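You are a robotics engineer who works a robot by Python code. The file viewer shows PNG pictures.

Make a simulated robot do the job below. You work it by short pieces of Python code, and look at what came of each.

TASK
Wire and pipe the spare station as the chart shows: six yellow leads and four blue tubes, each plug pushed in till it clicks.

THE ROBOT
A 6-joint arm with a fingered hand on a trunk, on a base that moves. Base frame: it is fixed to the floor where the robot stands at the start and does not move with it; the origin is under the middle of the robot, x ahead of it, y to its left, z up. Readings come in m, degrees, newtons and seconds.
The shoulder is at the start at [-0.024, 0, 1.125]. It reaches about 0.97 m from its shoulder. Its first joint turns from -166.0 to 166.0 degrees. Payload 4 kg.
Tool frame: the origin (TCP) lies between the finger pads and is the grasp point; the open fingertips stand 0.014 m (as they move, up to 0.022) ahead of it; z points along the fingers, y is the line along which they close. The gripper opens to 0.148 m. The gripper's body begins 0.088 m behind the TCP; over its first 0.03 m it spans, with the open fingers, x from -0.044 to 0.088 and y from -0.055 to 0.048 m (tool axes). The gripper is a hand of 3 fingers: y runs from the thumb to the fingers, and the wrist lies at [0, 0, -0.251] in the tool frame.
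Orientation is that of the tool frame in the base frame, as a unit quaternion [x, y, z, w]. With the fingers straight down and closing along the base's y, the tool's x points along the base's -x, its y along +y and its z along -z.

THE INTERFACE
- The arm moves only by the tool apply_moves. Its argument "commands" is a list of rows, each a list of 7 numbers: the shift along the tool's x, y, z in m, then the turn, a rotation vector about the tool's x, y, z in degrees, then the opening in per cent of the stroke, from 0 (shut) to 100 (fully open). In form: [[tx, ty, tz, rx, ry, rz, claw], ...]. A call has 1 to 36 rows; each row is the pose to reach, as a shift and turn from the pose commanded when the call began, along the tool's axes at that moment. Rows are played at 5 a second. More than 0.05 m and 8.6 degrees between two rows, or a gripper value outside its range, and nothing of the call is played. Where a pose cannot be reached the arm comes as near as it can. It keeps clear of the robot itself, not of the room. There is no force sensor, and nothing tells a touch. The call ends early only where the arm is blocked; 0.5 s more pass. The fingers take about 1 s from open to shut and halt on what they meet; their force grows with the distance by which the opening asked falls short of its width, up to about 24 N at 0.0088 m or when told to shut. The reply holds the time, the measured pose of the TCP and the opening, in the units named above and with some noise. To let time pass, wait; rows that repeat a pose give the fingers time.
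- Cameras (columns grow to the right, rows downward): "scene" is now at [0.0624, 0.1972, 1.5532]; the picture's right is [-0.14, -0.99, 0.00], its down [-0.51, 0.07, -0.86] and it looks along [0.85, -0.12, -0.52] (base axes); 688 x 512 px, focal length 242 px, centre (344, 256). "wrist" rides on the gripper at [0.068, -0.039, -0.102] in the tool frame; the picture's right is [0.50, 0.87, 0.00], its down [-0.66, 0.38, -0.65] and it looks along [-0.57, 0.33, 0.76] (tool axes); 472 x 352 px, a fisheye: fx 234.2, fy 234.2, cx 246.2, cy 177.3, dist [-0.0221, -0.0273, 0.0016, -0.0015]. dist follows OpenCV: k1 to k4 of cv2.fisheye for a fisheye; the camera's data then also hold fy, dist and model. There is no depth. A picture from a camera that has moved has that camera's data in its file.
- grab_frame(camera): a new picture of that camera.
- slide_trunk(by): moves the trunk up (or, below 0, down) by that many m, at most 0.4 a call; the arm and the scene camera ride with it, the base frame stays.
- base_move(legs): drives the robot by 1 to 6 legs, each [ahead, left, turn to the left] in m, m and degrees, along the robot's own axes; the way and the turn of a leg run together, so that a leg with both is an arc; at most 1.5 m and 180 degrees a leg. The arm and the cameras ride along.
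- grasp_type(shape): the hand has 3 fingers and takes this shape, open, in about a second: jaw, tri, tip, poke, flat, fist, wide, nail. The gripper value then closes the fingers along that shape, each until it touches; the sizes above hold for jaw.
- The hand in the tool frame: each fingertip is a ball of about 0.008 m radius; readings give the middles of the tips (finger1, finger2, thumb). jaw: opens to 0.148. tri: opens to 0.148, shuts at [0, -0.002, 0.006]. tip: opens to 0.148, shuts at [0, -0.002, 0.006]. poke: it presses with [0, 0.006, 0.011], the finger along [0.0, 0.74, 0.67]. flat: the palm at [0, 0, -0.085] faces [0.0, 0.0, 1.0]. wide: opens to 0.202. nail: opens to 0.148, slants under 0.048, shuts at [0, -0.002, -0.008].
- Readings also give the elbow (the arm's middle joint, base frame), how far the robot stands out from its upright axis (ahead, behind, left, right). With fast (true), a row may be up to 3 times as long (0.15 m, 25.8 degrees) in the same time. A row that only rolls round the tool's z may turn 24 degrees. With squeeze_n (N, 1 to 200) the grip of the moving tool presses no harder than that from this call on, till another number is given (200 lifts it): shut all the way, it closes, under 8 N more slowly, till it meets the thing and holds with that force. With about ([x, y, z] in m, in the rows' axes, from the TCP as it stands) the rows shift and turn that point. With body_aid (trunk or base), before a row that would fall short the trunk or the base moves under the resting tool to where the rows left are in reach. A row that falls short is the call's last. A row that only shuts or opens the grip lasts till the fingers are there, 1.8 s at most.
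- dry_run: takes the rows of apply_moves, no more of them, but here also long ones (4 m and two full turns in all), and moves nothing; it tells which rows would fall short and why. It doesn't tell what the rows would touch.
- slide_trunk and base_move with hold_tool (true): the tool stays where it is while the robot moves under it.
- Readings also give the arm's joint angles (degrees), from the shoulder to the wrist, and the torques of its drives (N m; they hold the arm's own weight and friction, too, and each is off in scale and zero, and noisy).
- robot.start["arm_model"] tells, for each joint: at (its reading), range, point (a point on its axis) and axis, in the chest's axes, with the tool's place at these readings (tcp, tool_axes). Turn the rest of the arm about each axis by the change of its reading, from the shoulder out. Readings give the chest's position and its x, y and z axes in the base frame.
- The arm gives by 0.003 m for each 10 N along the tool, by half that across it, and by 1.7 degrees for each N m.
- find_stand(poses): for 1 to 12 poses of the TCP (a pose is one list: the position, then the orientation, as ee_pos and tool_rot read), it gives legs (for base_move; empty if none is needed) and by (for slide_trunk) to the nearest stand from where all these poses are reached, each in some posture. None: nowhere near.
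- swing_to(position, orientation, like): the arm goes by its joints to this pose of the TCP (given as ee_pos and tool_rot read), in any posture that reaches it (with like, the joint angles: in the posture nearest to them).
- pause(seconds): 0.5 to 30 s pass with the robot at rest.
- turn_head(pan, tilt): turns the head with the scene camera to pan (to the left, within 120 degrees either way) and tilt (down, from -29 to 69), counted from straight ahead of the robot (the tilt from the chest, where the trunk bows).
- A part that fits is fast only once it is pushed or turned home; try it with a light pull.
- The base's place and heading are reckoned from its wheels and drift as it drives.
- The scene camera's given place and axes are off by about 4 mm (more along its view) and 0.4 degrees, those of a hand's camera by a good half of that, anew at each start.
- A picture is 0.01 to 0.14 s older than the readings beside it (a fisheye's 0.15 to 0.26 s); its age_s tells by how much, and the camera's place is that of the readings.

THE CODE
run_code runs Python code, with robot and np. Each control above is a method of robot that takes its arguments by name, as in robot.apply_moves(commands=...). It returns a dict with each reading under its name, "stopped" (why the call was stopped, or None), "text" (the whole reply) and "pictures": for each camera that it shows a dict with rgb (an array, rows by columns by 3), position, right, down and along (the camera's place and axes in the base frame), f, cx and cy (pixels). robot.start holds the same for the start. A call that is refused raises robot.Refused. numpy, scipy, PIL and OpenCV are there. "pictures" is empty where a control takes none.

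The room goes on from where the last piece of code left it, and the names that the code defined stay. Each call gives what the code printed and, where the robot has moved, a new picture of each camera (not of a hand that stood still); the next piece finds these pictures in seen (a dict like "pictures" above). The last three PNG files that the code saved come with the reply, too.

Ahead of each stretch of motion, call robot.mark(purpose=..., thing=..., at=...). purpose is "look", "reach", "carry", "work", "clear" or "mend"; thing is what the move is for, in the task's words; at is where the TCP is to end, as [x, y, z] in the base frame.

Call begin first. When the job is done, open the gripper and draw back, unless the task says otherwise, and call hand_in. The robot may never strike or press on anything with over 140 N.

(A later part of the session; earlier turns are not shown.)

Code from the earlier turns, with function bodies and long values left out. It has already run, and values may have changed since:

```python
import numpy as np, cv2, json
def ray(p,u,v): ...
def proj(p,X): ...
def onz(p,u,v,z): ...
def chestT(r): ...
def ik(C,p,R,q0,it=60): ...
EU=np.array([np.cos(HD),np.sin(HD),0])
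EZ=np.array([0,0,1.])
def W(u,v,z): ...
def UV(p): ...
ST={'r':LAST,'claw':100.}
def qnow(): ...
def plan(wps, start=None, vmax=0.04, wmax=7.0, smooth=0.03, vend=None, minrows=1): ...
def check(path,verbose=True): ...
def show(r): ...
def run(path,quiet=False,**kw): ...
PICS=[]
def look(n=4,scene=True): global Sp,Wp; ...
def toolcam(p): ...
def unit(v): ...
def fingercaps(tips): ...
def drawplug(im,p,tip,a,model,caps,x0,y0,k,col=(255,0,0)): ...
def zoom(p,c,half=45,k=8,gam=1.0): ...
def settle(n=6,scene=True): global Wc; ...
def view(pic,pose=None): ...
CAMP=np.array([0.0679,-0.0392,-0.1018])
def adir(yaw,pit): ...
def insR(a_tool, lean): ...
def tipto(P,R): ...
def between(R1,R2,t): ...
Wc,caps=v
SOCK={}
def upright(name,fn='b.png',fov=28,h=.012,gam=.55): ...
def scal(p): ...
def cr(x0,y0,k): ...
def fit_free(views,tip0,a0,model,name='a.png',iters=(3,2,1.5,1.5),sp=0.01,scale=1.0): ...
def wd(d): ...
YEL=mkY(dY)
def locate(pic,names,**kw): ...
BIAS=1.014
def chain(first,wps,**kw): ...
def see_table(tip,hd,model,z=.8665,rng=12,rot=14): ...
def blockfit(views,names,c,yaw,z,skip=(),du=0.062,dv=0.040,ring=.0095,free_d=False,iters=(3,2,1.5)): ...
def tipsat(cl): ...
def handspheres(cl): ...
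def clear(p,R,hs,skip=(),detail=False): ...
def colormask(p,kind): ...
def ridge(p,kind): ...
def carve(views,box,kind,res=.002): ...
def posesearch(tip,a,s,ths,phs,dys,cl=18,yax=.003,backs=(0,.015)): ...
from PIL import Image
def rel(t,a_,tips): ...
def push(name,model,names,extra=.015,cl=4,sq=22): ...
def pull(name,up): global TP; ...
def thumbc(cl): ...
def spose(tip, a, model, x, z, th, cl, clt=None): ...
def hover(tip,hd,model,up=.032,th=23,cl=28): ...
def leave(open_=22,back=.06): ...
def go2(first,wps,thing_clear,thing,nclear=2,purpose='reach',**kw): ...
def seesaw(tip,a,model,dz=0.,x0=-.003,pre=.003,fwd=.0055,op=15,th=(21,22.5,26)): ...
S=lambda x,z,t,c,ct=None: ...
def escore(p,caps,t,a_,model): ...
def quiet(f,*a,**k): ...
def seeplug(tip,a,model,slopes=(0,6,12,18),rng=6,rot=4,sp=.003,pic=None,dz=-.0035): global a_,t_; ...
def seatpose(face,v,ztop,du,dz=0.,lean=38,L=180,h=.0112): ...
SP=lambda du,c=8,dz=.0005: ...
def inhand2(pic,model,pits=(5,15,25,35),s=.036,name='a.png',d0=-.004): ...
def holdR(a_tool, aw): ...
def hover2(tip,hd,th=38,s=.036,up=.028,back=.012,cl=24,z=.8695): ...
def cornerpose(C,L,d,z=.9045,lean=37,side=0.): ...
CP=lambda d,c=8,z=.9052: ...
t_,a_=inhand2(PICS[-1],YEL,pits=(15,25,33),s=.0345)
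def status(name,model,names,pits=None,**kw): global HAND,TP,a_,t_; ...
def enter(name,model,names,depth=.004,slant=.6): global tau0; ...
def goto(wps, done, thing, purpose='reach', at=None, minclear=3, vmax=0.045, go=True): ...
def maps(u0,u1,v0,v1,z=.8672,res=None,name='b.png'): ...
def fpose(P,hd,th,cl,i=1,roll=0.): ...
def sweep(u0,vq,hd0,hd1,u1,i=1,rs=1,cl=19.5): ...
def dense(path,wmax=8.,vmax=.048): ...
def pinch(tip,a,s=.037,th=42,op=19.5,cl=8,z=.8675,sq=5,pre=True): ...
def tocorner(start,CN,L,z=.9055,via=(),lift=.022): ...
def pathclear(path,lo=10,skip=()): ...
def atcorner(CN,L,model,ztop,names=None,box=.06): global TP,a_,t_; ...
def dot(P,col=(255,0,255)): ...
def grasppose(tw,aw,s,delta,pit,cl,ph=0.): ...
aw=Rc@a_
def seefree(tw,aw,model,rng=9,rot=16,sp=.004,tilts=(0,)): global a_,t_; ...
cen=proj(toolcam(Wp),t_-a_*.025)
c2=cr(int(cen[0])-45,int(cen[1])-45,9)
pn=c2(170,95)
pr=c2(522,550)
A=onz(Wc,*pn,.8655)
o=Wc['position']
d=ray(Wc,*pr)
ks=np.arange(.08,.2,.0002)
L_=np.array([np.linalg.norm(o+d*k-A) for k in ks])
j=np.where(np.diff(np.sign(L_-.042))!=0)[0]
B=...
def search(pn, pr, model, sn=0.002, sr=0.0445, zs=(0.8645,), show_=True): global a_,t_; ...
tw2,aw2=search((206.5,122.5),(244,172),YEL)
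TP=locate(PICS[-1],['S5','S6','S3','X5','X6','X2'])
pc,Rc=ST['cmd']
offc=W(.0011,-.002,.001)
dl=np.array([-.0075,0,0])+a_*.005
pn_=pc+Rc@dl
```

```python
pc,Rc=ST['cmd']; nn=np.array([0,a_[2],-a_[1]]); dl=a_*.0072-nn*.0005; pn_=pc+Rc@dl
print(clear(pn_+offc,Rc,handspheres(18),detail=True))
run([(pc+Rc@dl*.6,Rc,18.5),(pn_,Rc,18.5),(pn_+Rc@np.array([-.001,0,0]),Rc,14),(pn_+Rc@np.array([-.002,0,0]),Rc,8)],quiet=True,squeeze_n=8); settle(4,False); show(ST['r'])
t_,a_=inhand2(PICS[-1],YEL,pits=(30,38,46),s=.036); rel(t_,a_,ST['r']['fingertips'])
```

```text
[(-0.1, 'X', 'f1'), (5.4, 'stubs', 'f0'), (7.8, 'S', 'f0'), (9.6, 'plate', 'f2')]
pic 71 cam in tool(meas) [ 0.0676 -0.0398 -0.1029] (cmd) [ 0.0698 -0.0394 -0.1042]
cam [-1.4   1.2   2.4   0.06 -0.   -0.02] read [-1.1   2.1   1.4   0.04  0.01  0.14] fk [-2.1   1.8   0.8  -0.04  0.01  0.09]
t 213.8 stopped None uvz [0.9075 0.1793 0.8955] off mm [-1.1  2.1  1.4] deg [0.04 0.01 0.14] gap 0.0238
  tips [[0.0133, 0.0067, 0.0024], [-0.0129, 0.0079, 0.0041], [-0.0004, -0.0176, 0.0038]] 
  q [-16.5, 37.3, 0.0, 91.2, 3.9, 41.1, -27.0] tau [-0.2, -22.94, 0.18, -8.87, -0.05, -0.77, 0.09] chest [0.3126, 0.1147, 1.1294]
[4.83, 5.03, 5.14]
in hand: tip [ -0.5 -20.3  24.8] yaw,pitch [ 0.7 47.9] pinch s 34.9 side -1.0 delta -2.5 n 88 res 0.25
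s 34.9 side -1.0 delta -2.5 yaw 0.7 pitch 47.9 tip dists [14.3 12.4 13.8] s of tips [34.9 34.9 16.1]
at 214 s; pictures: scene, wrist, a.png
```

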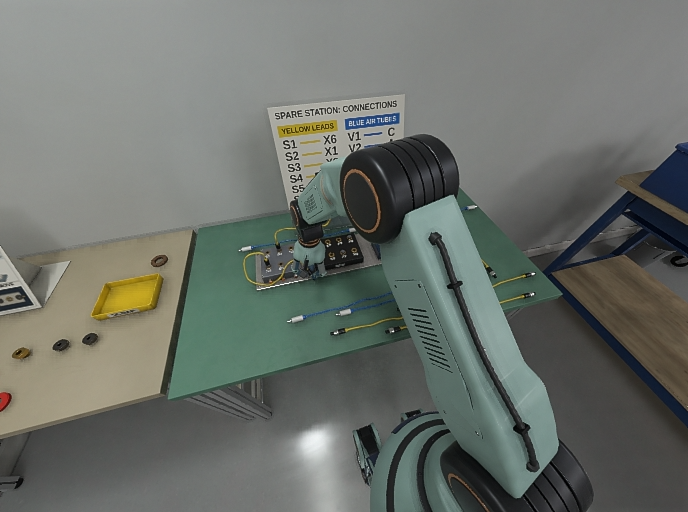

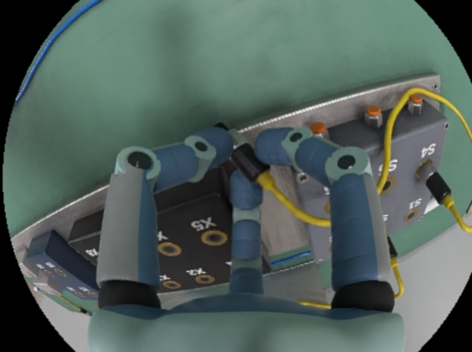

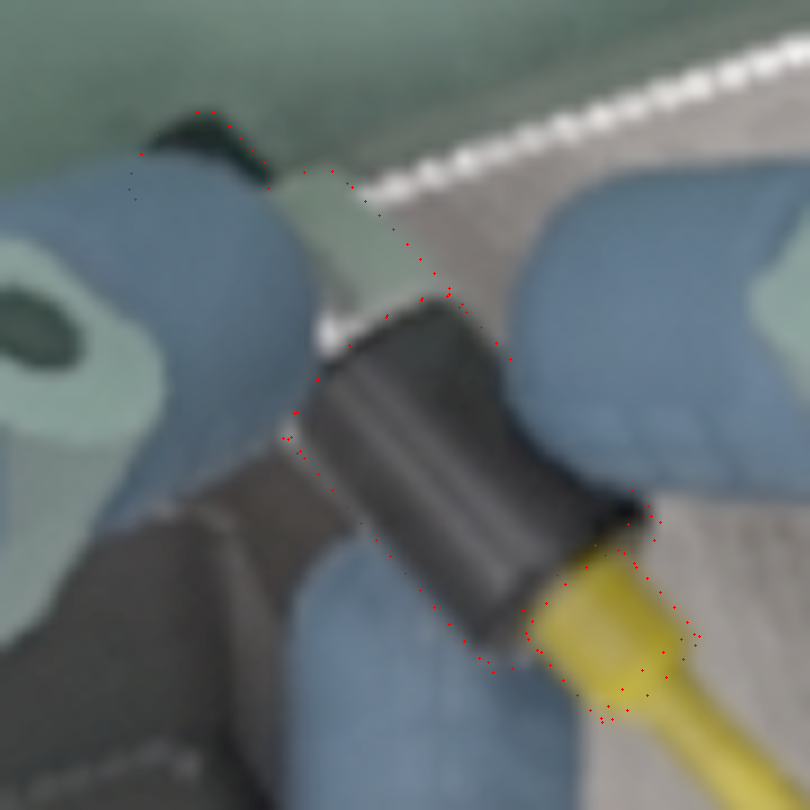

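```python
pc,Rc=ST['cmd']; ae=adir(0,np.radians(29)); HAND=dict(tip=np.array([0,.005,.004])-np.array([0,ae[2],-ae[1]])*.002+ae*.035,a=ae)
Ri=insR(ae,220); ph=tipto(SOCK['X3']+EZ*.018,Ri)-W(.0005,-.002,.0005)
first=[(pc+EZ*.006+wd(150)*.002,Rc,8),(pc+EZ*.016+wd(150)*.003,Rc,5)]
path=chain(first,[(pc+EZ*.05,Rc,5),(W(.95,.15,1.07),between(Rc,Ri,.5),5),(W(1.02,.03,1.06),Ri,5),(ph+EZ*.025+EU*.008,Ri,5),(ph,Ri,5)],vmax=.04,wmax=8,smooth=.03)
check(path); cs=pathclear(path); print(cs[:3],min(cs[3:])); assert min(cs[3:])[0]>3
robot.mark(purpose="carry",thing="yellow plug to X3",at=[float(x) for x in ph])
run(path,quiet=True,squeeze_n=15); settle(6,True); show(ST['r'])
names=['X2','X3','X5','X6','X8']
status('X3',YEL,names,pits=(22,30,38)); upright('X3',fov=26,h=.015,gam=.5);
```

```text
rows 15 max err 0.0 end q [  3.  35.  90.  39.  32. -74.] min [-17.  23.  85.   4.  32. -74.] max [  4.  37.  91.  39.  49. -27.] max step [4. 3. 2. 6. 4. 8.]
[(5.6, 'X', 'f1'), (10.2, 'S', 'f0'), (17.6, 'S', 'f0')] (29.5, 'capX4', 'f2')
pic 72 cam in tool(meas) [ 0.0696 -0.0384 -0.1012] (cmd) [ 0.0702 -0.0379 -0.1019]
cam [-0.5   2.4   1.   -0.27 -0.13  0.15] read [-0.2   0.6   1.   -0.32 -0.06  0.26] fk [-0.8   1.2   1.2  -0.28 -0.15  0.17]
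t 217.8 stopped None uvz [1.0174 0.0515 0.9533] off mm [-0.2  0.6  1. ] deg [-0.32 -0.06  0.26] gap 0.0061
  tips [[0.0099, 0.0062, 0.0059], [-0.009, 0.0065, 0.0062], [0.0003, -0.0109, 0.0058]] 
  q [2.5, 34.6, 0.0, 90.1, 39.2, 31.5, -73.8] tau [-0.32, -23.13, -0.25, -9.02, 0.21, -0.14, 0.11] chest [0.3129, 0.1148, 1.1294]
pnp: true-cmd mm [-0.24 -1.65  1.38] deg [-0.11 -0.17  0.28] dr -0.16 {'X2': (36, 0.16), 'X3': (29, 0.21), 'X5': (8, 0.08), 'X6': (23, 0.08), 'X8': (36, 0.07)}
[2.79, 2.66, 2.65]
in hand: tip [ -1.3 -11.4  33. ] yaw,pitch [-2.9 19.4] pinch s 31.4 side 0.0 delta -7.8 n 24 res 0.15
tip-socket mm [ 3.06  0.48 19.1 ] dir [ 0.163  0.067 -0.984]
at 218 s; pictures: scene, wrist, a.png, b.png
```

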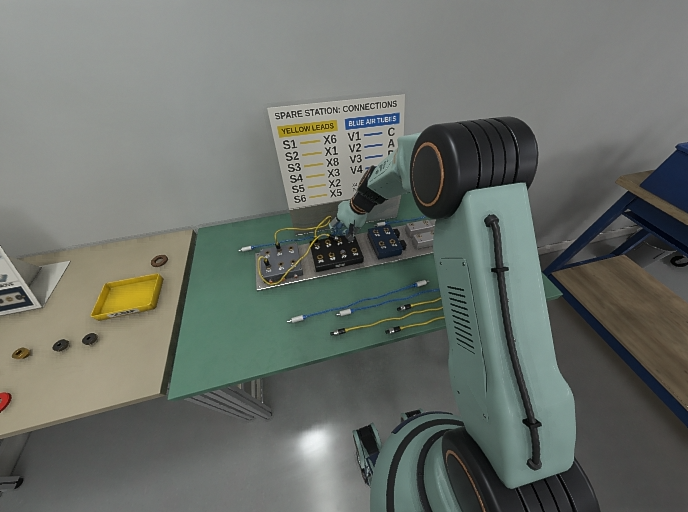

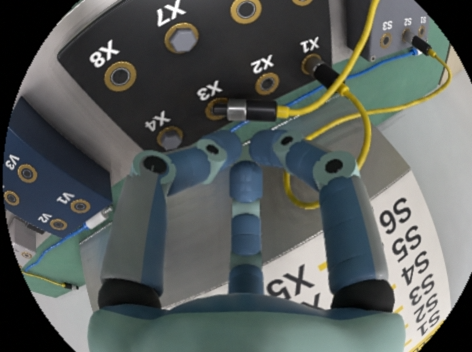

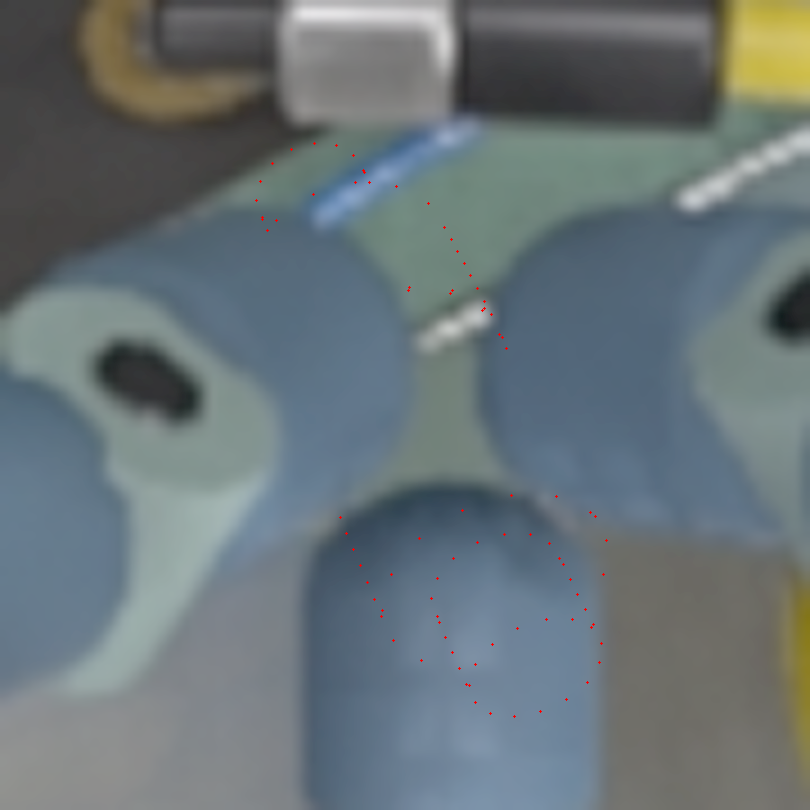

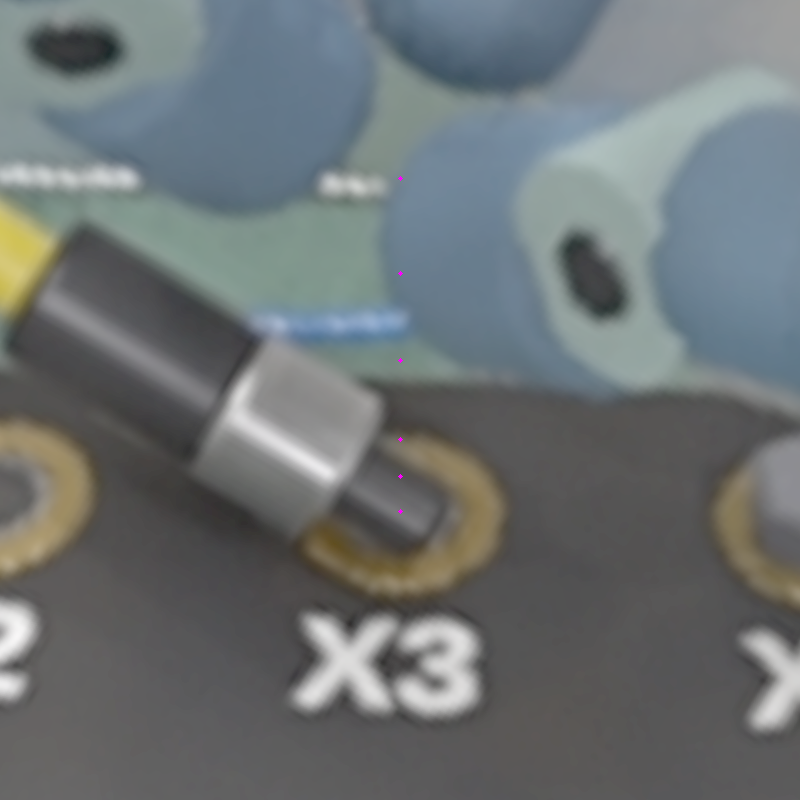

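```python
Image.fromarray(cv2.resize(np.clip(Sp['rgb'],0,255).astype(np.uint8)[195:305,235:385],None,fx=9,fy=9,interpolation=cv2.INTER_CUBIC)).save('s.png')
Image.fromarray(np.clip(Wp['rgb'],0,255).astype(np.uint8)).resize((1416,1056),Image.BICUBIC).save('w.png')
tw,aw=search((218,110),(286,114),YEL)
print('true',UV(TP[0]+TP[1]@(CAMP+(t_-CAMP)*BIAS)-SOCK['X3']),UV(TP[1]@a_))
```

```text
4.33 [1.0085 0.0507 0.9097] [-0.24 -0.83 -0.5 ]
4.04 [1.0096 0.0512 0.9096] [-0.03 -0.74 -0.67]
4.01 [1.0091 0.0514 0.9105] [ 0.05 -0.69 -0.72]
3.84 [1.007  0.0515 0.9131] [ 0.09 -0.67 -0.74]
s 29.0 side 19.0 delta 21.6 yaw -28.9 pitch 83.8 tip dists [27.8 38.6 29.6] s of tips [33.5 24.6 14. ]
true [-0.01157674 -0.00274876  0.01070749] [-0.23120147 -0.83217997 -0.50400633]
at 218 s; pictures: s.png, w.png, a.png
```

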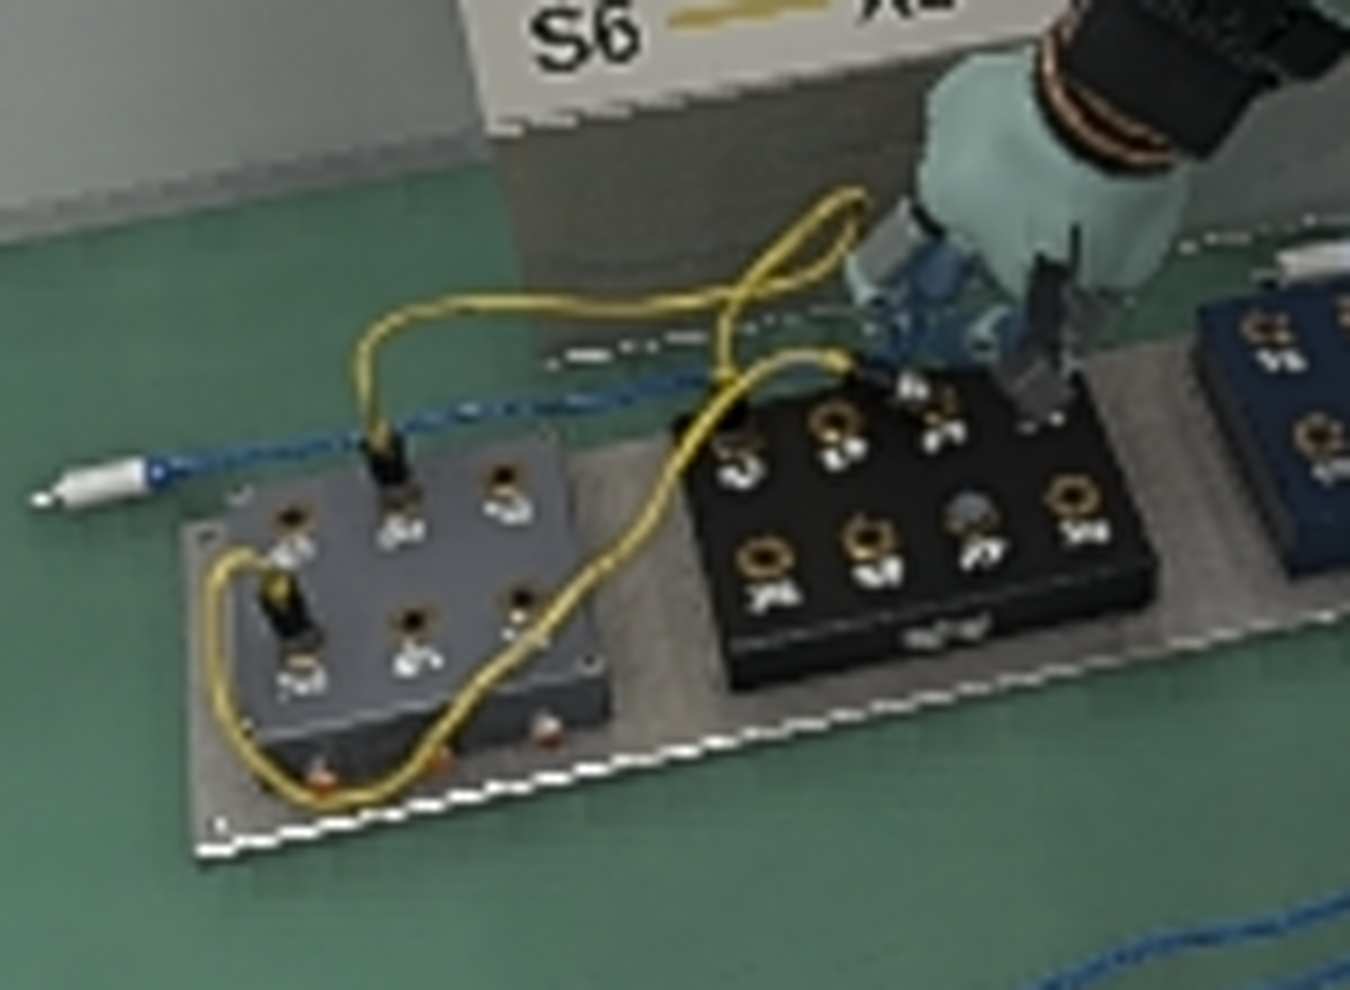

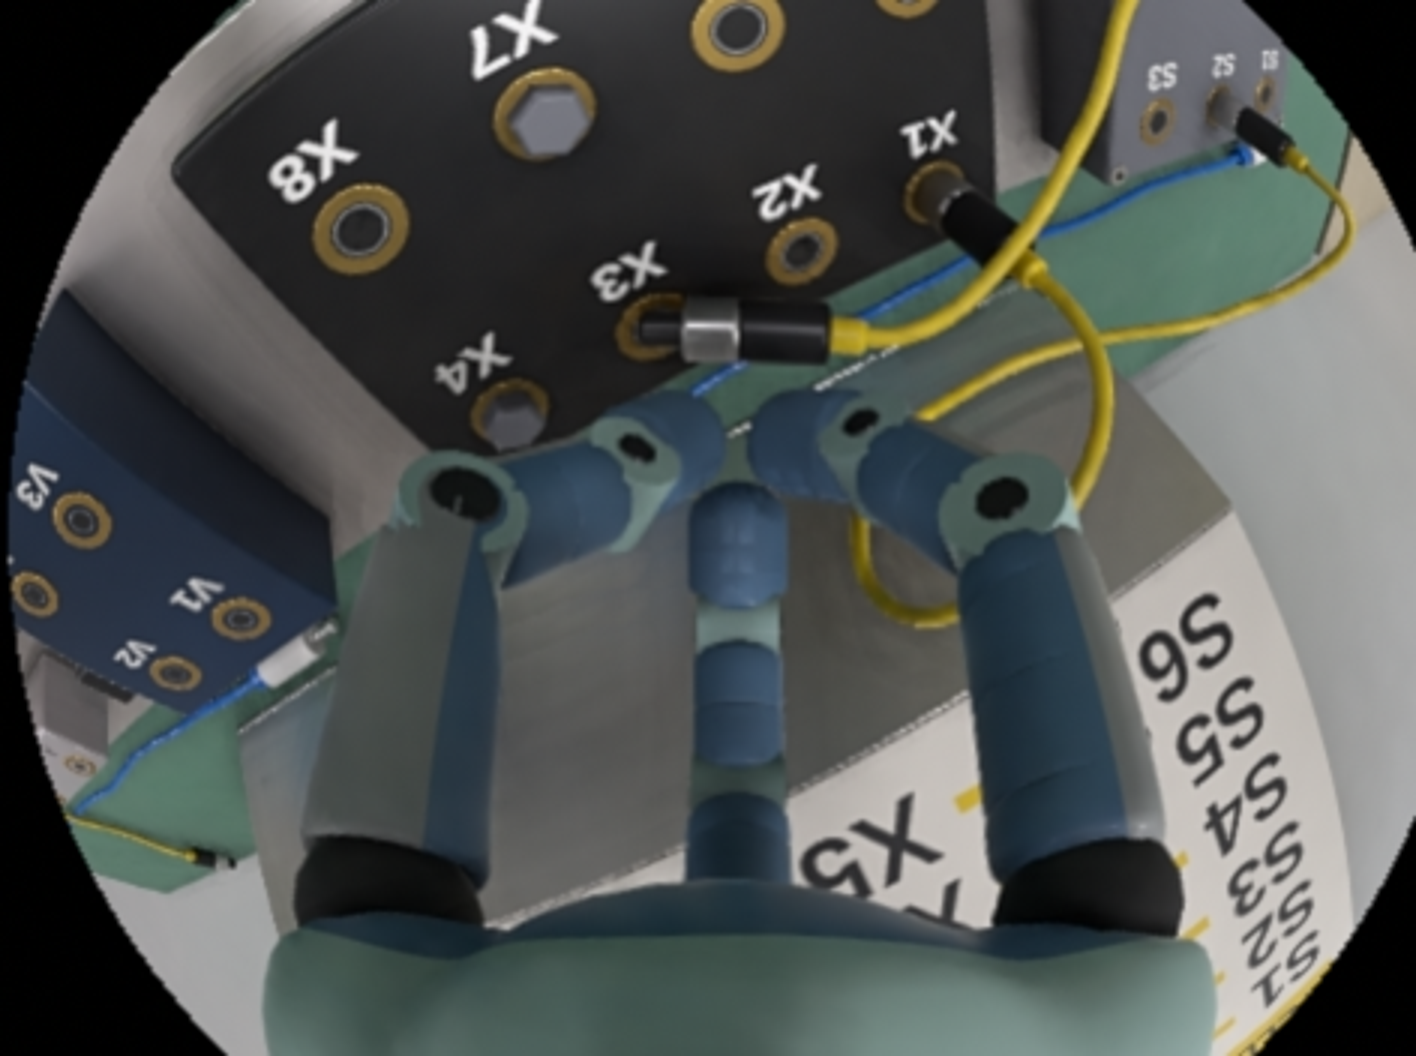

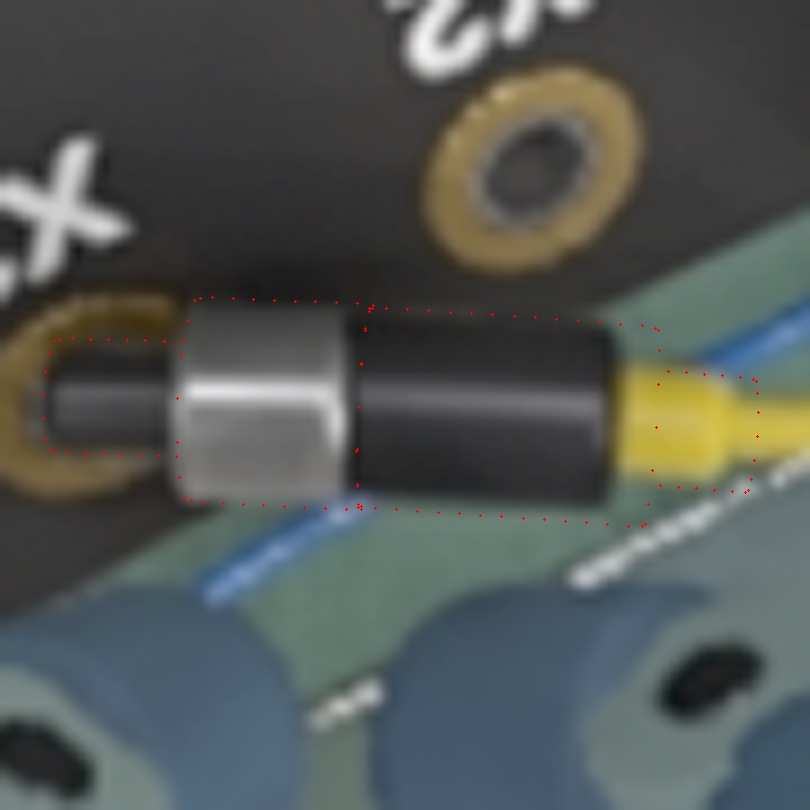

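```python
tw,aw=search((217,109.5),(283,112),YEL)
tb=CAMP+(t_-CAMP)*BIAS; twt=TP[0]+TP[1]@tb; awt=TP[1]@a_
print('true',UV(twt-SOCK['X3']),UV(awt))
Sx=scal(Sp); q=proj(Sx,np.array([twt,twt-awt*.016,twt-awt*.041,twt-awt*.048,SOCK['X2'],SOCK['X6']])); 
big=np.ascontiguousarray(cv2.resize(np.clip(Sp['rgb'],0,255).astype(np.uint8)[222:262,312:358],None,fx=20,fy=20,interpolation=cv2.INTER_CUBIC))
for x,y in q: cv2.circle(big,(int((x-312+.5)*20),int((y-222+.5)*20)),3,(255,0,255),-1)
Image.fromarray(big).save('s.png')
```

```text
5.74 [1.0141 0.0502 0.9034] [-0.28 -0.85 -0.45]
5.68 [1.0136 0.0502 0.904 ] [-0.27 -0.85 -0.46]
5.65 [1.015  0.0509 0.903 ] [-0.21 -0.83 -0.51]
4.78 [1.0126 0.0512 0.9057] [-0.09 -0.77 -0.63]
s 29.0 side 14.5 delta 30.9 yaw -28.1 pitch 88.6 tip dists [35.6 42.6 36.2] s of tips [33.4 24.7 13.8]
true [-0.00586369 -0.00315971  0.00437186] [-0.27389211 -0.85210648 -0.44597944]
at 218 s; pictures: a.png, s.png
```

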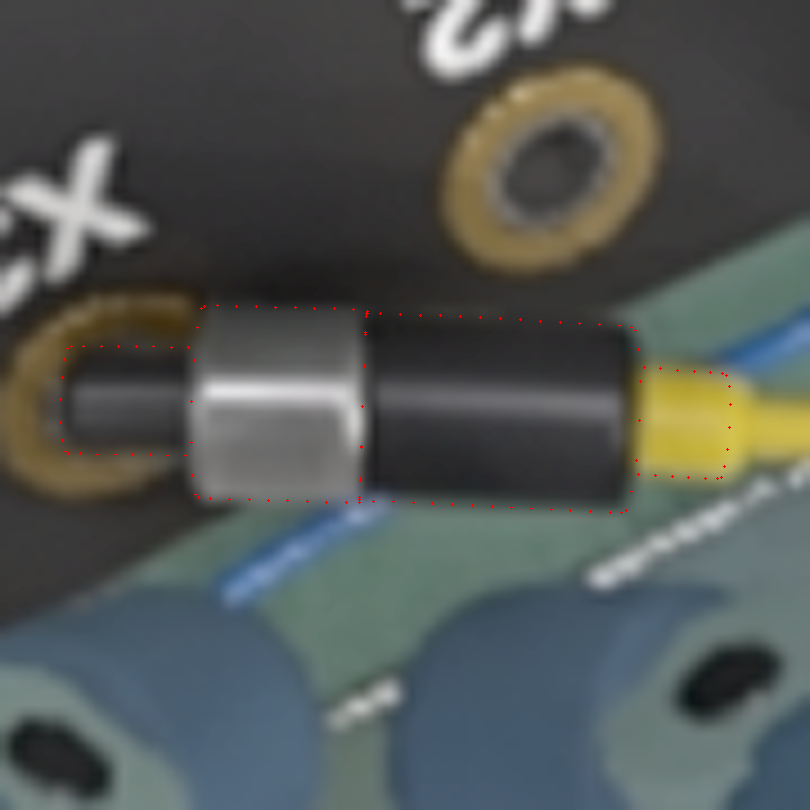

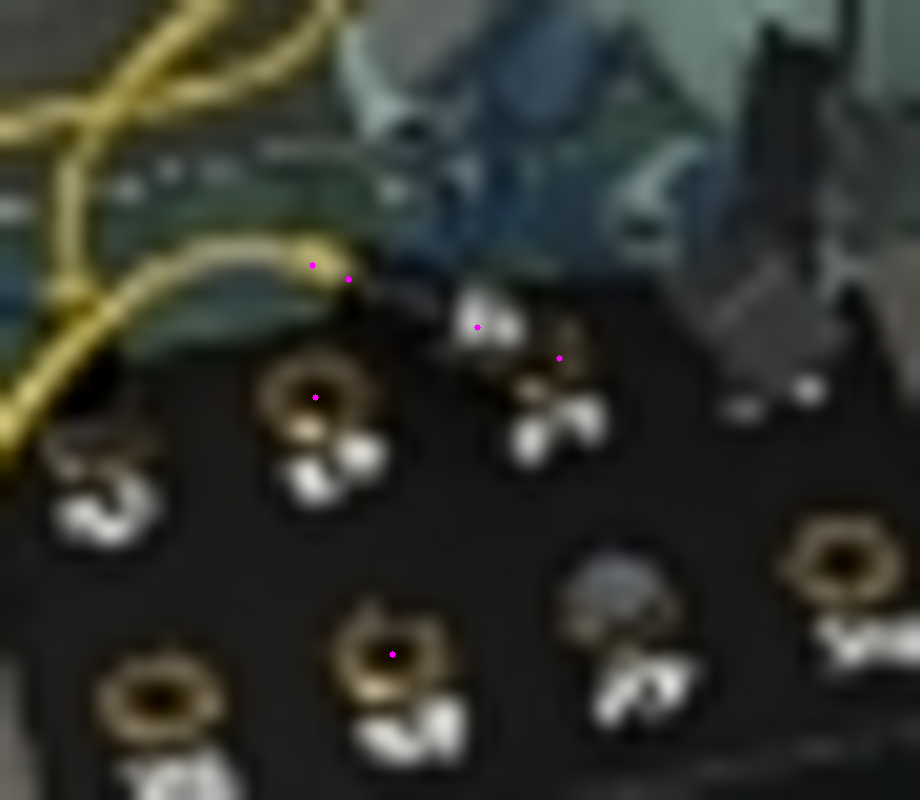

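```python
offc=TP[0]-ST['cmd'][0]; pc,Rc=ST['cmd']; tw=pc+Rc@t_; aw=Rc@a_
for ph in(-20,-10,0,10,20):
    G=grasppose(tw,aw,.038,-.0075,34,18,ph); print(ph,np.round(UV(G[1][:,2]),2),clear(G[0]+offc,G[1],handspheres(18),detail=True),np.round(ik(chestT(ST['r']),G[0],G[1],qnow())[0]))
```

```text
-20 [-0.34 -0.42 -0.84] [(2.5, 'X', 'f1'), (12.7, 'X1', 'f0'), (21.2, 'chart', 'f1'), (23.2, 'stand', 'palm')] [-14.  80.   5. -22. 113. -75.]
-10 [-0.25 -0.44 -0.86] [(5.4, 'X', 'f1'), (10.7, 'X1', 'f0'), (27.3, 'chart', 'f1'), (31.1, 'stand', 'f1')] [-15.  77.  10. -24. 106. -66.]
0 [-0.15 -0.47 -0.87] [(8.4, 'X', 'f0'), (8.9, 'X1', 'f0'), (29.1, 'chart', 'f1'), (32.6, 'stand', 'f1')] [-16.  76.  12. -27. 101. -57.]
10 [-0.06 -0.5  -0.86] [(5.3, 'X', 'f0'), (7.2, 'X1', 'f0'), (30.0, 'chart', 'f1'), (32.0, 'plate', 'f0')] [-17.  64.  37. -30.  86. -42.]
20 [ 0.02 -0.54 -0.84] [(2.5, 'X', 'f0'), (4.2, 'X1', 'f0'), (29.2, 'plate', 'f0'), (30.6, 'chart', 'f1')] [-19.  59.  48. -35.  78. -28.]
at 218 s; pictures: none, as the robot has not moved
```

```python
G=grasppose(tw,aw,.038,-.007,36,18.5,12); pre=(G[0]-G[1][:,2]*.016,G[1],19.5)
path=plan([(pc+EZ*.004,between(Rc,G[1],.15),14),(G[0]-G[1][:,2]*.035,G[1],19.5),pre],vmax=.03,wmax=8,smooth=.012)
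qs,es=check(path); cs=[clear(p+offc,R,handspheres(c_),detail=True)[0] for p,R,c_ in path]; print(min(cs))
def plugclear(path,tw,aw):
    out=[]
    for p,R,c_ in path:
        P,Rr,L=handspheres(c_); Q=p+P@R.T; s=np.clip((tw-Q)@aw,0,.05); out.append(round(float((np.linalg.norm(Q-(tw-s[:,None]*aw),axis=1)-Rr).min()-.007)*1000,1))
    return out
print(plugclear(path,tw,aw)); assert min(cs)[0]>3 and min(plugclear(path,tw,aw))>1
robot.mark(purpose="mend",thing="grip the fallen yellow plug for X3",at=[float(x) for x in G[0]])
run(path,quiet=True,squeeze_n=8); settle(4,False); show(ST['r'])
tw,aw=seefree(tw,aw,YEL,rng=8,rot=8,tilts=(-6,0,6))
```

```text
rows 11 max err 0.0 end q [-18.  60.  42. -29.  83. -39.] min [-18.  35.  41. -29.  33. -69.] max [  2.  60.  88.  33.  84. -37.] max step [ 3.  5.  7. 12.  8.  9.]
(6.0, 'X1', 'f0')
[21.7, 22.0, 18.6, 15.1, 12.5, 11.2, 11.3, 12.7, 14.5, 8.4, 5.6]
pic 73 cam in tool(meas) [ 0.0674 -0.0363 -0.1025] (cmd) [ 0.0674 -0.0371 -0.1035]
cam [ 1.3   2.4   0.5   0.08  0.03 -0.04] read [-0.5  -0.2   1.1  -0.    0.07 -0.08] fk [-1.    0.1   0.7   0.04  0.04 -0.14]
t 220.9 stopped None uvz [1.0225 0.0868 0.9393] off mm [-0.5 -0.2  1.1] deg [-0.    0.07 -0.08] gap 0.0281
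  tips [[0.0185, 0.0116, 0.0057], [-0.02, 0.0118, 0.0066], [0.0003, -0.0219, 0.0055]] 
  q [-17.7, 59.8, 0.0, 42.2, -29.2, 83.2, -39.3] tau [-2.19, -28.5, 0.05, -9.48, -0.24, 0.38, 0.02] chest [0.313, 0.1147, 1.1294]
[5.38, 5.4, 5.42]
s 50.1 side 2.0 delta 0.6 yaw -2.7 pitch 34.2 tip dists [17.2 21.3 28.7] s of tips [51.4 48.9 31.9]
world tip [1.0156 0.0509 0.9035] slope -27.7 heading 255.2
at 221 s; pictures: scene, wrist, a.png
```

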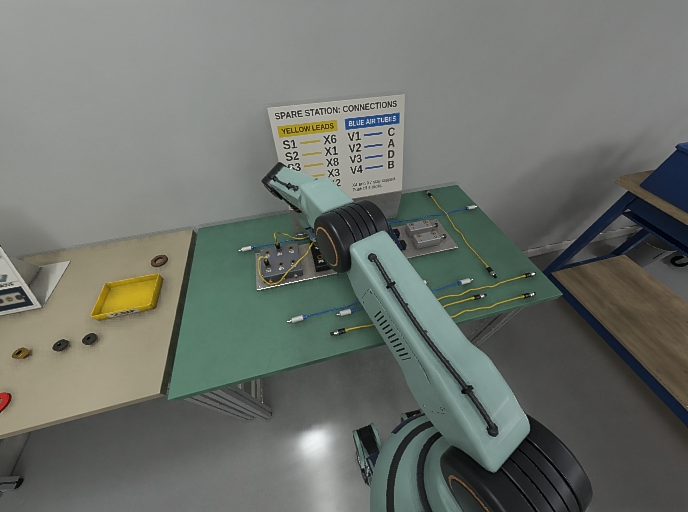

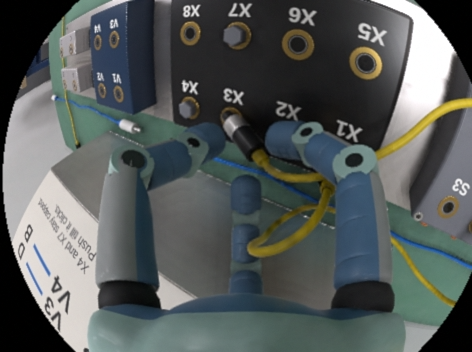

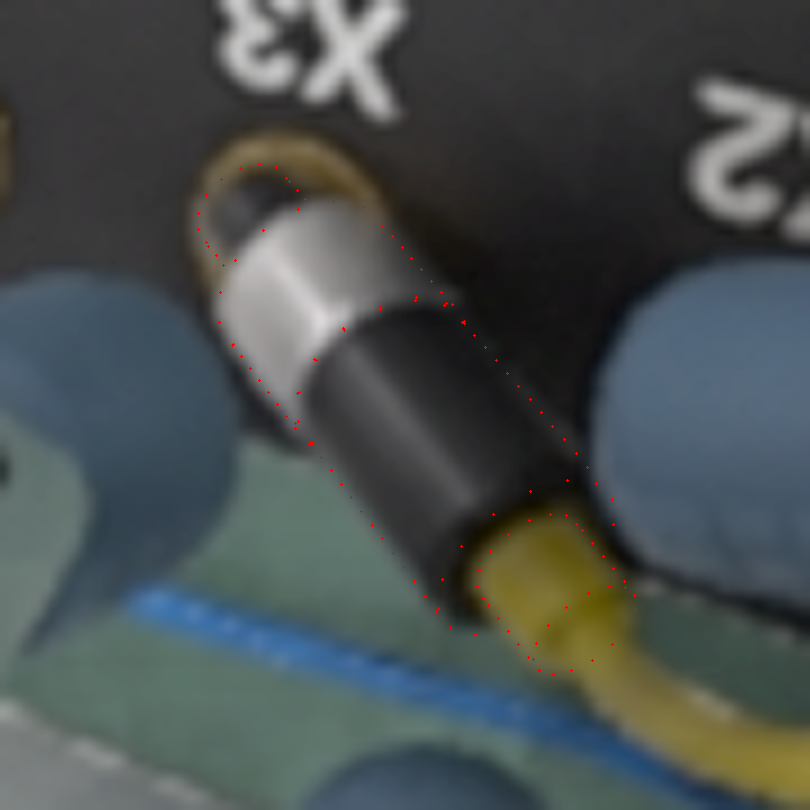

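```python
G=grasppose(tw,aw,.038,-.007,35.5,18.5,12); path=plan([G],vmax=.009,wmax=4)
print([clear(p+offc,R,handspheres(c_),detail=True)[0] for p,R,c_ in path],plugclear(path,tw,aw))
run(path,quiet=True); settle(4,False); show(ST['r'])
tw,aw=seefree(tw,aw,YEL,rng=8,rot=8,tilts=(-6,0,6))
```

```text
[(9.0, 'X1', 'f0'), (6.1, 'X', 'f0')] [4.4, 5.5]
pic 74 cam in tool(meas) [ 0.0686 -0.0392 -0.1029] (cmd) [ 0.0687 -0.0399 -0.1037]
cam [-1.1   0.8   1.7   0.17  0.   -0.05] read [-0.4  -0.    0.9   0.22 -0.07 -0.14] fk [-1.1   0.3   0.4   0.25 -0.06 -0.12]
t 222.3 stopped None uvz [1.0217 0.08   0.9258] off mm [-0.4 -0.   0.9] deg [ 0.22 -0.07 -0.14] gap 0.0284
  tips [[0.0185, 0.0116, 0.0057], [-0.0188, 0.01, 0.0061], [0.0003, -0.0219, 0.0055]] 
  q [-17.1, 57.6, 0.0, 48.7, -29.7, 77.2, -40.5] tau [-1.76, -27.85, 0.09, -9.72, -0.28, 0.34, 0.0] chest [0.313, 0.1147, 1.1294]
[5.11, 5.11, 5.1]
s 37.4 side 0.3 delta -7.1 yaw -0.5 pitch 34.4 tip dists [19.7 20.2 20.1] s of tips [38.2 36.6 19.2]
world tip [1.0158 0.0515 0.9031] slope -28.6 heading 256.0
at 222 s; pictures: scene, wrist, a.png
```

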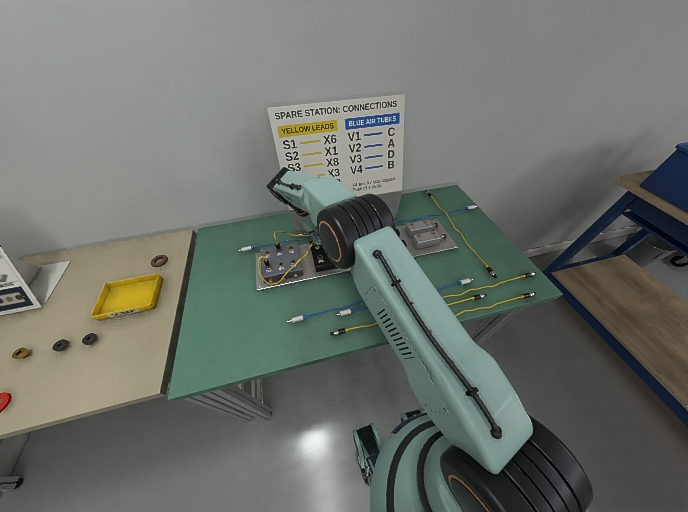

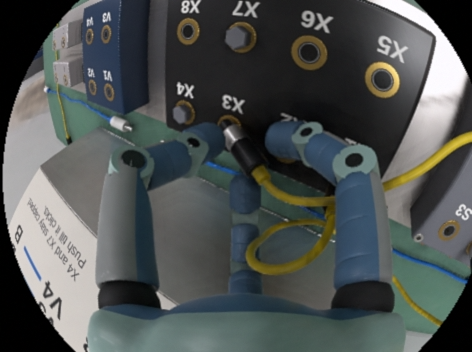

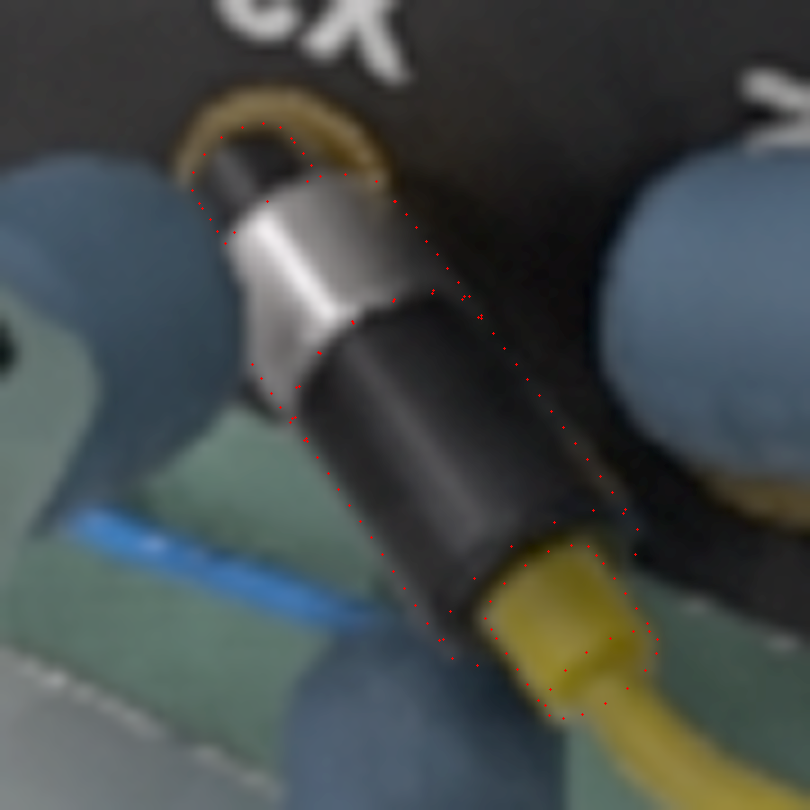

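```python
pc,Rc=ST['cmd']; p1=pc-aw*.001
run([(p1,Rc,13),(p1+Rc[:,2]*.0005,Rc,8)],quiet=True,squeeze_n=8); settle(4,False); show(ST['r'])
t_,a_=inhand2(PICS[-1],YEL,pits=(25,33),s=.037,d0=-.005); rel(t_,a_,ST['r']['fingertips'])
```

```text
pic 75 cam in tool(meas) [ 0.067  -0.0398 -0.1014] (cmd) [ 0.068  -0.0393 -0.1028]
cam [-0.2   0.6   0.7   0.15  0.03 -0.05] read [-0.8   1.5   0.7   0.22 -0.07 -0.14] fk [-1.1   0.9   1.    0.23 -0.04 -0.02]
t 224.2 stopped None uvz [1.0216 0.0822 0.9257] off mm [-0.8  1.5  0.7] deg [ 0.22 -0.07 -0.14] gap 0.0166
  tips [[0.0126, 0.006, 0.0046], [-0.0117, 0.0061, 0.0034], [0.0002, -0.0133, 0.005]] 
  q [-17.2, 57.7, 0.0, 48.4, -29.7, 77.4, -40.6] tau [-2.25, -27.57, -0.1, -9.51, -0.18, 0.2, 0.03] chest [0.3129, 0.1147, 1.1294]
[5.09, 5.04]
in hand: tip [ -1.9 -13.   34.7] yaw,pitch [-3.3 23.8] pinch s 35.9 side -0.4 delta -5.0 n 69 res 0.17
s 35.9 side -0.4 delta -5.0 yaw -3.3 pitch 23.8 tip dists [13.5 12.8 12.3] s of tips [36.  35.7 27.1]
at 224 s; pictures: scene, wrist, a.png
```

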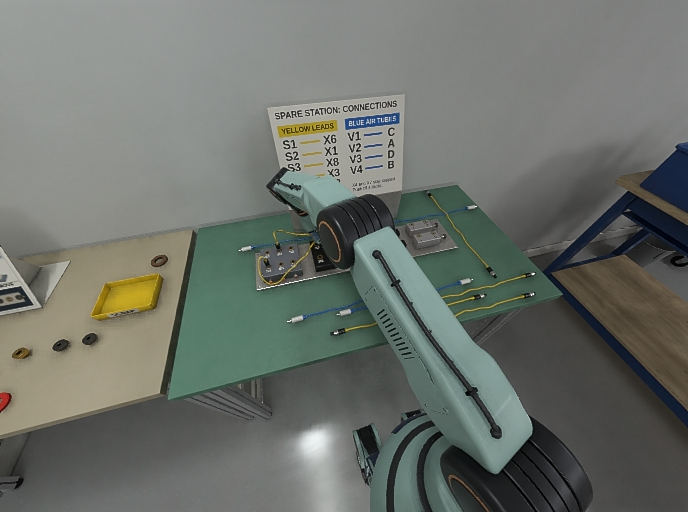

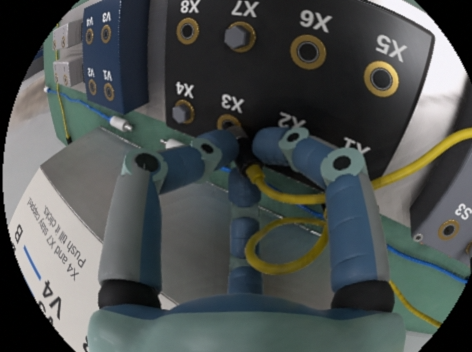

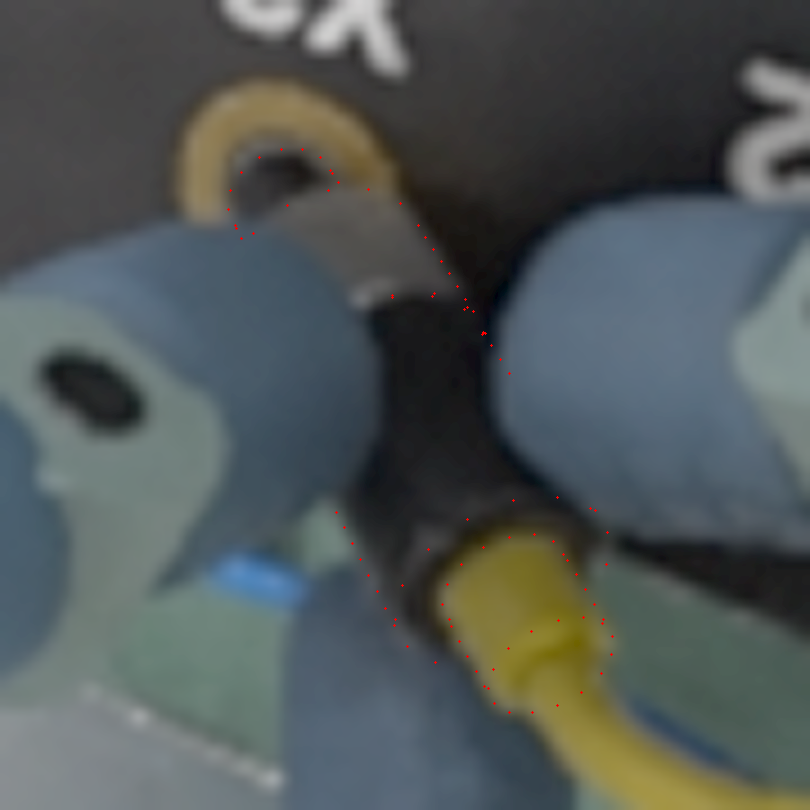

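```python
pc,Rc=ST['cmd']; ae=adir(np.radians(-3),np.radians(18)); HAND=dict(tip=np.array([0,.0055,.004])-np.array([0,ae[2],-ae[1]])*.005+ae*.037,a=ae)
Ri=insR(ae,238); ph=tipto(SOCK['X3']+EZ*.016,Ri)-offc
path=plan([(pc+EZ*.012,Rc,6),(ph+EZ*.006,between(Rc,Ri,.8),5),(ph,Ri,5)],vmax=.02,wmax=8,smooth=.01)
check(path); cs=[clear(p+offc,R,handspheres(8),detail=True)[0] for p,R,c_ in path]; print(min(cs),[round(float(UV(p+R@HAND['tip'])[2]),3) for p,R,c_ in path]); assert min(cs)[0]>3
robot.mark(purpose="carry",thing="yellow plug to X3",at=[float(x) for x in ph])
run(path[:2],quiet=True); run(path[2:],quiet=True,squeeze_n=15); settle(6,True); show(ST['r'])
status('X3',YEL,names,pits=(8,16,24)); upright('X3',fov=26,h=.015,gam=.5);
```

```text
rows 9 max err 0.0 end q [  2.  43.  70.  21.  55. -72.] min [-17.  43.  48. -30.  55. -72.] max [  2.  57.  70.  21.  78. -41.] max step [3. 4. 5. 9. 5. 6.]
(11.4, 'X1', 'f0') [0.904, 0.91, 0.911, 0.913, 0.915, 0.918, 0.917, 0.915, 0.913]
pic 76 cam in tool(meas) [ 0.0674 -0.0376 -0.1002] (cmd) [ 0.0705 -0.0355 -0.1002]
cam [-0.2   4.2  -0.4  -0.25  0.02 -0.11] read [-1.5   2.8   0.7  -0.32 -0.08 -0.02] fk [-0.9   2.2   0.4  -0.28 -0.06 -0.15]
t 227.6 stopped None uvz [1.0194 0.0548 0.9532] off mm [-1.5  2.8  0.7] deg [-0.32 -0.08 -0.02] gap 0.0145
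  tips [[0.0184, 0.0046, 0.0071], [-0.0068, 0.0087, 0.0034], [0.0006, -0.0082, 0.0022]] 
  q [1.5, 42.5, 0.0, 70.9, 21.1, 54.3, -71.7] tau [3.88, -26.98, -0.09, -11.9, -0.11, -0.96, 0.09] chest [0.3131, 0.115, 1.1295]
pnp: true-cmd mm [-0.15 -0.43  1.16] deg [-0.16  0.08 -0.11] dr -0.26 {'X2': (27, 0.07), 'X3': (36, 0.17), 'X5': (36, 0.07), 'X6': (36, 0.17), 'X8': (36, 0.06)}
[3.52, 4.16, 3.77]
in hand: tip [ 1.9 -4.2 42.9] yaw,pitch [-6.6 20.5] pinch s 39.2 side 0.3 delta 3.1 n 47 res 0.36
tip-socket mm [ 1.92 10.33 11.12] dir [ 0.029 -0.073 -0.997]
at 228 s; pictures: scene, wrist, a.png, b.png
```

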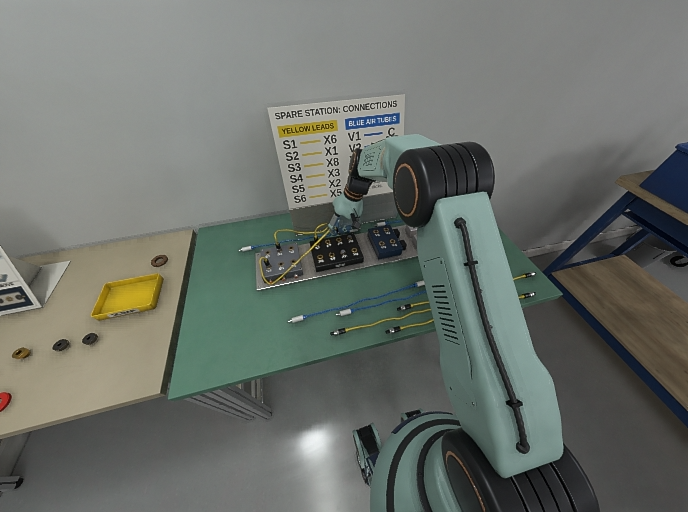

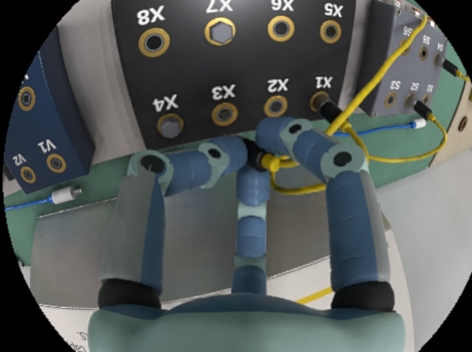

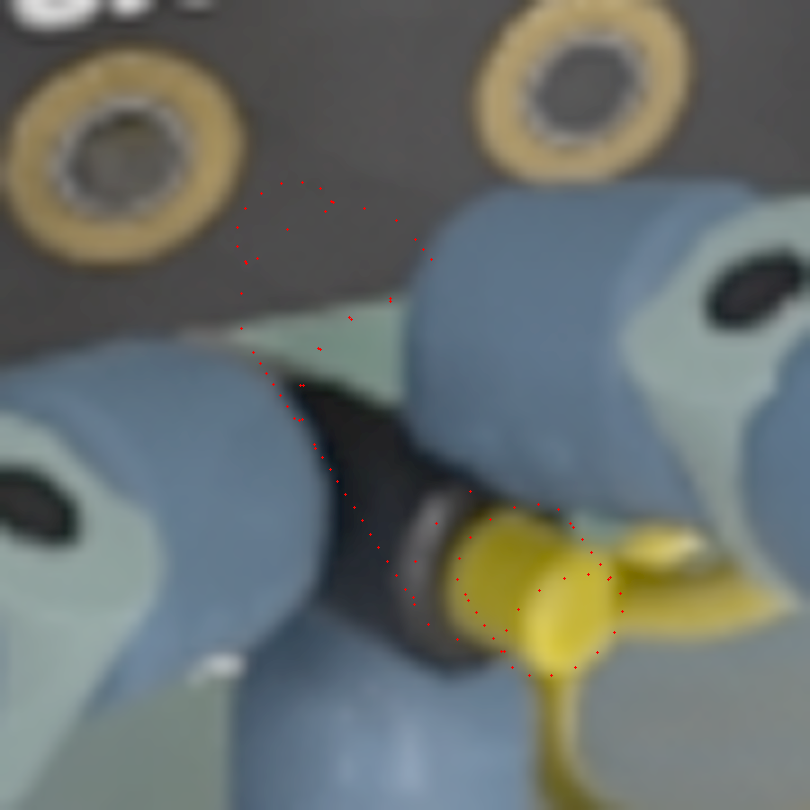

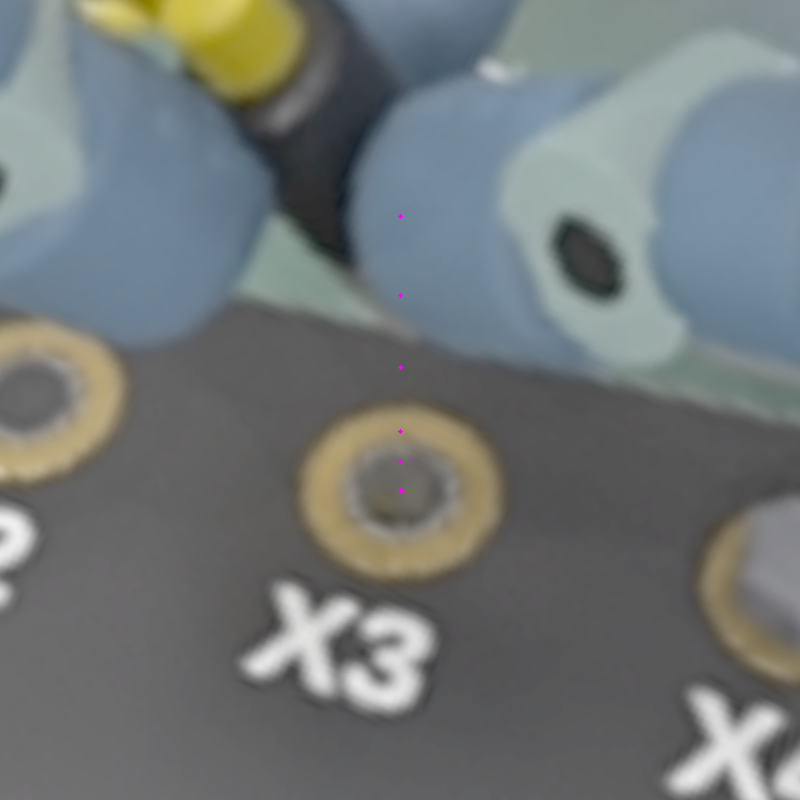

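```python
Image.fromarray(cv2.resize(np.clip(Sp['rgb'],0,255).astype(np.uint8)[205:305,235:365],None,fx=9,fy=9,interpolation=cv2.INTER_CUBIC)).save('s0.png')
pc,Rc=ST['cmd']; R1=insR(adir(0,np.radians(25)),225)
path=plan([(W(.985,.085,.975),between(Rc,R1,.3),5),(W(.86,.20,.985),R1,5),(W(.74,.27,.96),R1,5)],vmax=.04,wmax=8,smooth=.02)
check(path); cs=pathclear(path); print(min(cs)); assert min(cs)[0]>5
robot.mark(purpose="mend",thing="free the yellow cable from the sensor stubs",at=[float(x) for x in path[-1][0]])
run(path,quiet=True); settle(4,True); show(ST['r'])
Image.fromarray(np.clip(Wp['rgb'],0,255).astype(np.uint8)).resize((1416,1056),Image.BICUBIC).save('w.png')
Image.fromarray(cv2.resize(np.clip(Sp['rgb'],0,255).astype(np.uint8)[215:345,215:365],None,fx=8,fy=8,interpolation=cv2.INTER_CUBIC)).save('s.png')
```

```text
rows 12 max err 0.0 end q [-34.  12. 132.  11.   5. -23.] min [-34.  12.  75.  11.   5. -71.] max [  1.  40. 132.  29.  52. -23.] max step [4. 5. 9. 6. 6. 9.]
(41.0, 'capX4', 'f2')
pic 77 cam in tool(meas) [ 0.0693 -0.0386 -0.1016] (cmd) [ 0.0692 -0.0383 -0.1017]
cam [-0.2   1.8   0.6   0.15 -0.13  0.05] read [ 0.5   0.5   0.6   0.23 -0.21  0.05] fk [ 0.6   1.3  -0.7   0.08 -0.05  0.03]
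t 231.9 stopped None uvz [0.7405 0.2705 0.9606] off mm [0.5 0.5 0.6] deg [ 0.23 -0.21  0.05] gap 0.0137
  tips [[0.0163, 0.0047, 0.0062], [-0.0088, 0.006, 0.0025], [0.0005, -0.0097, 0.003]] 
  q [-34.1, 12.2, 0.0, 131.8, 10.2, 5.2, -22.2] tau [-1.18, -14.34, -0.26, -6.99, 0.1, -0.46, -0.03] chest [0.314, 0.1155, 1.1289]
at 232 s; pictures: scene, wrist, s0.png, w.png, s.png
```

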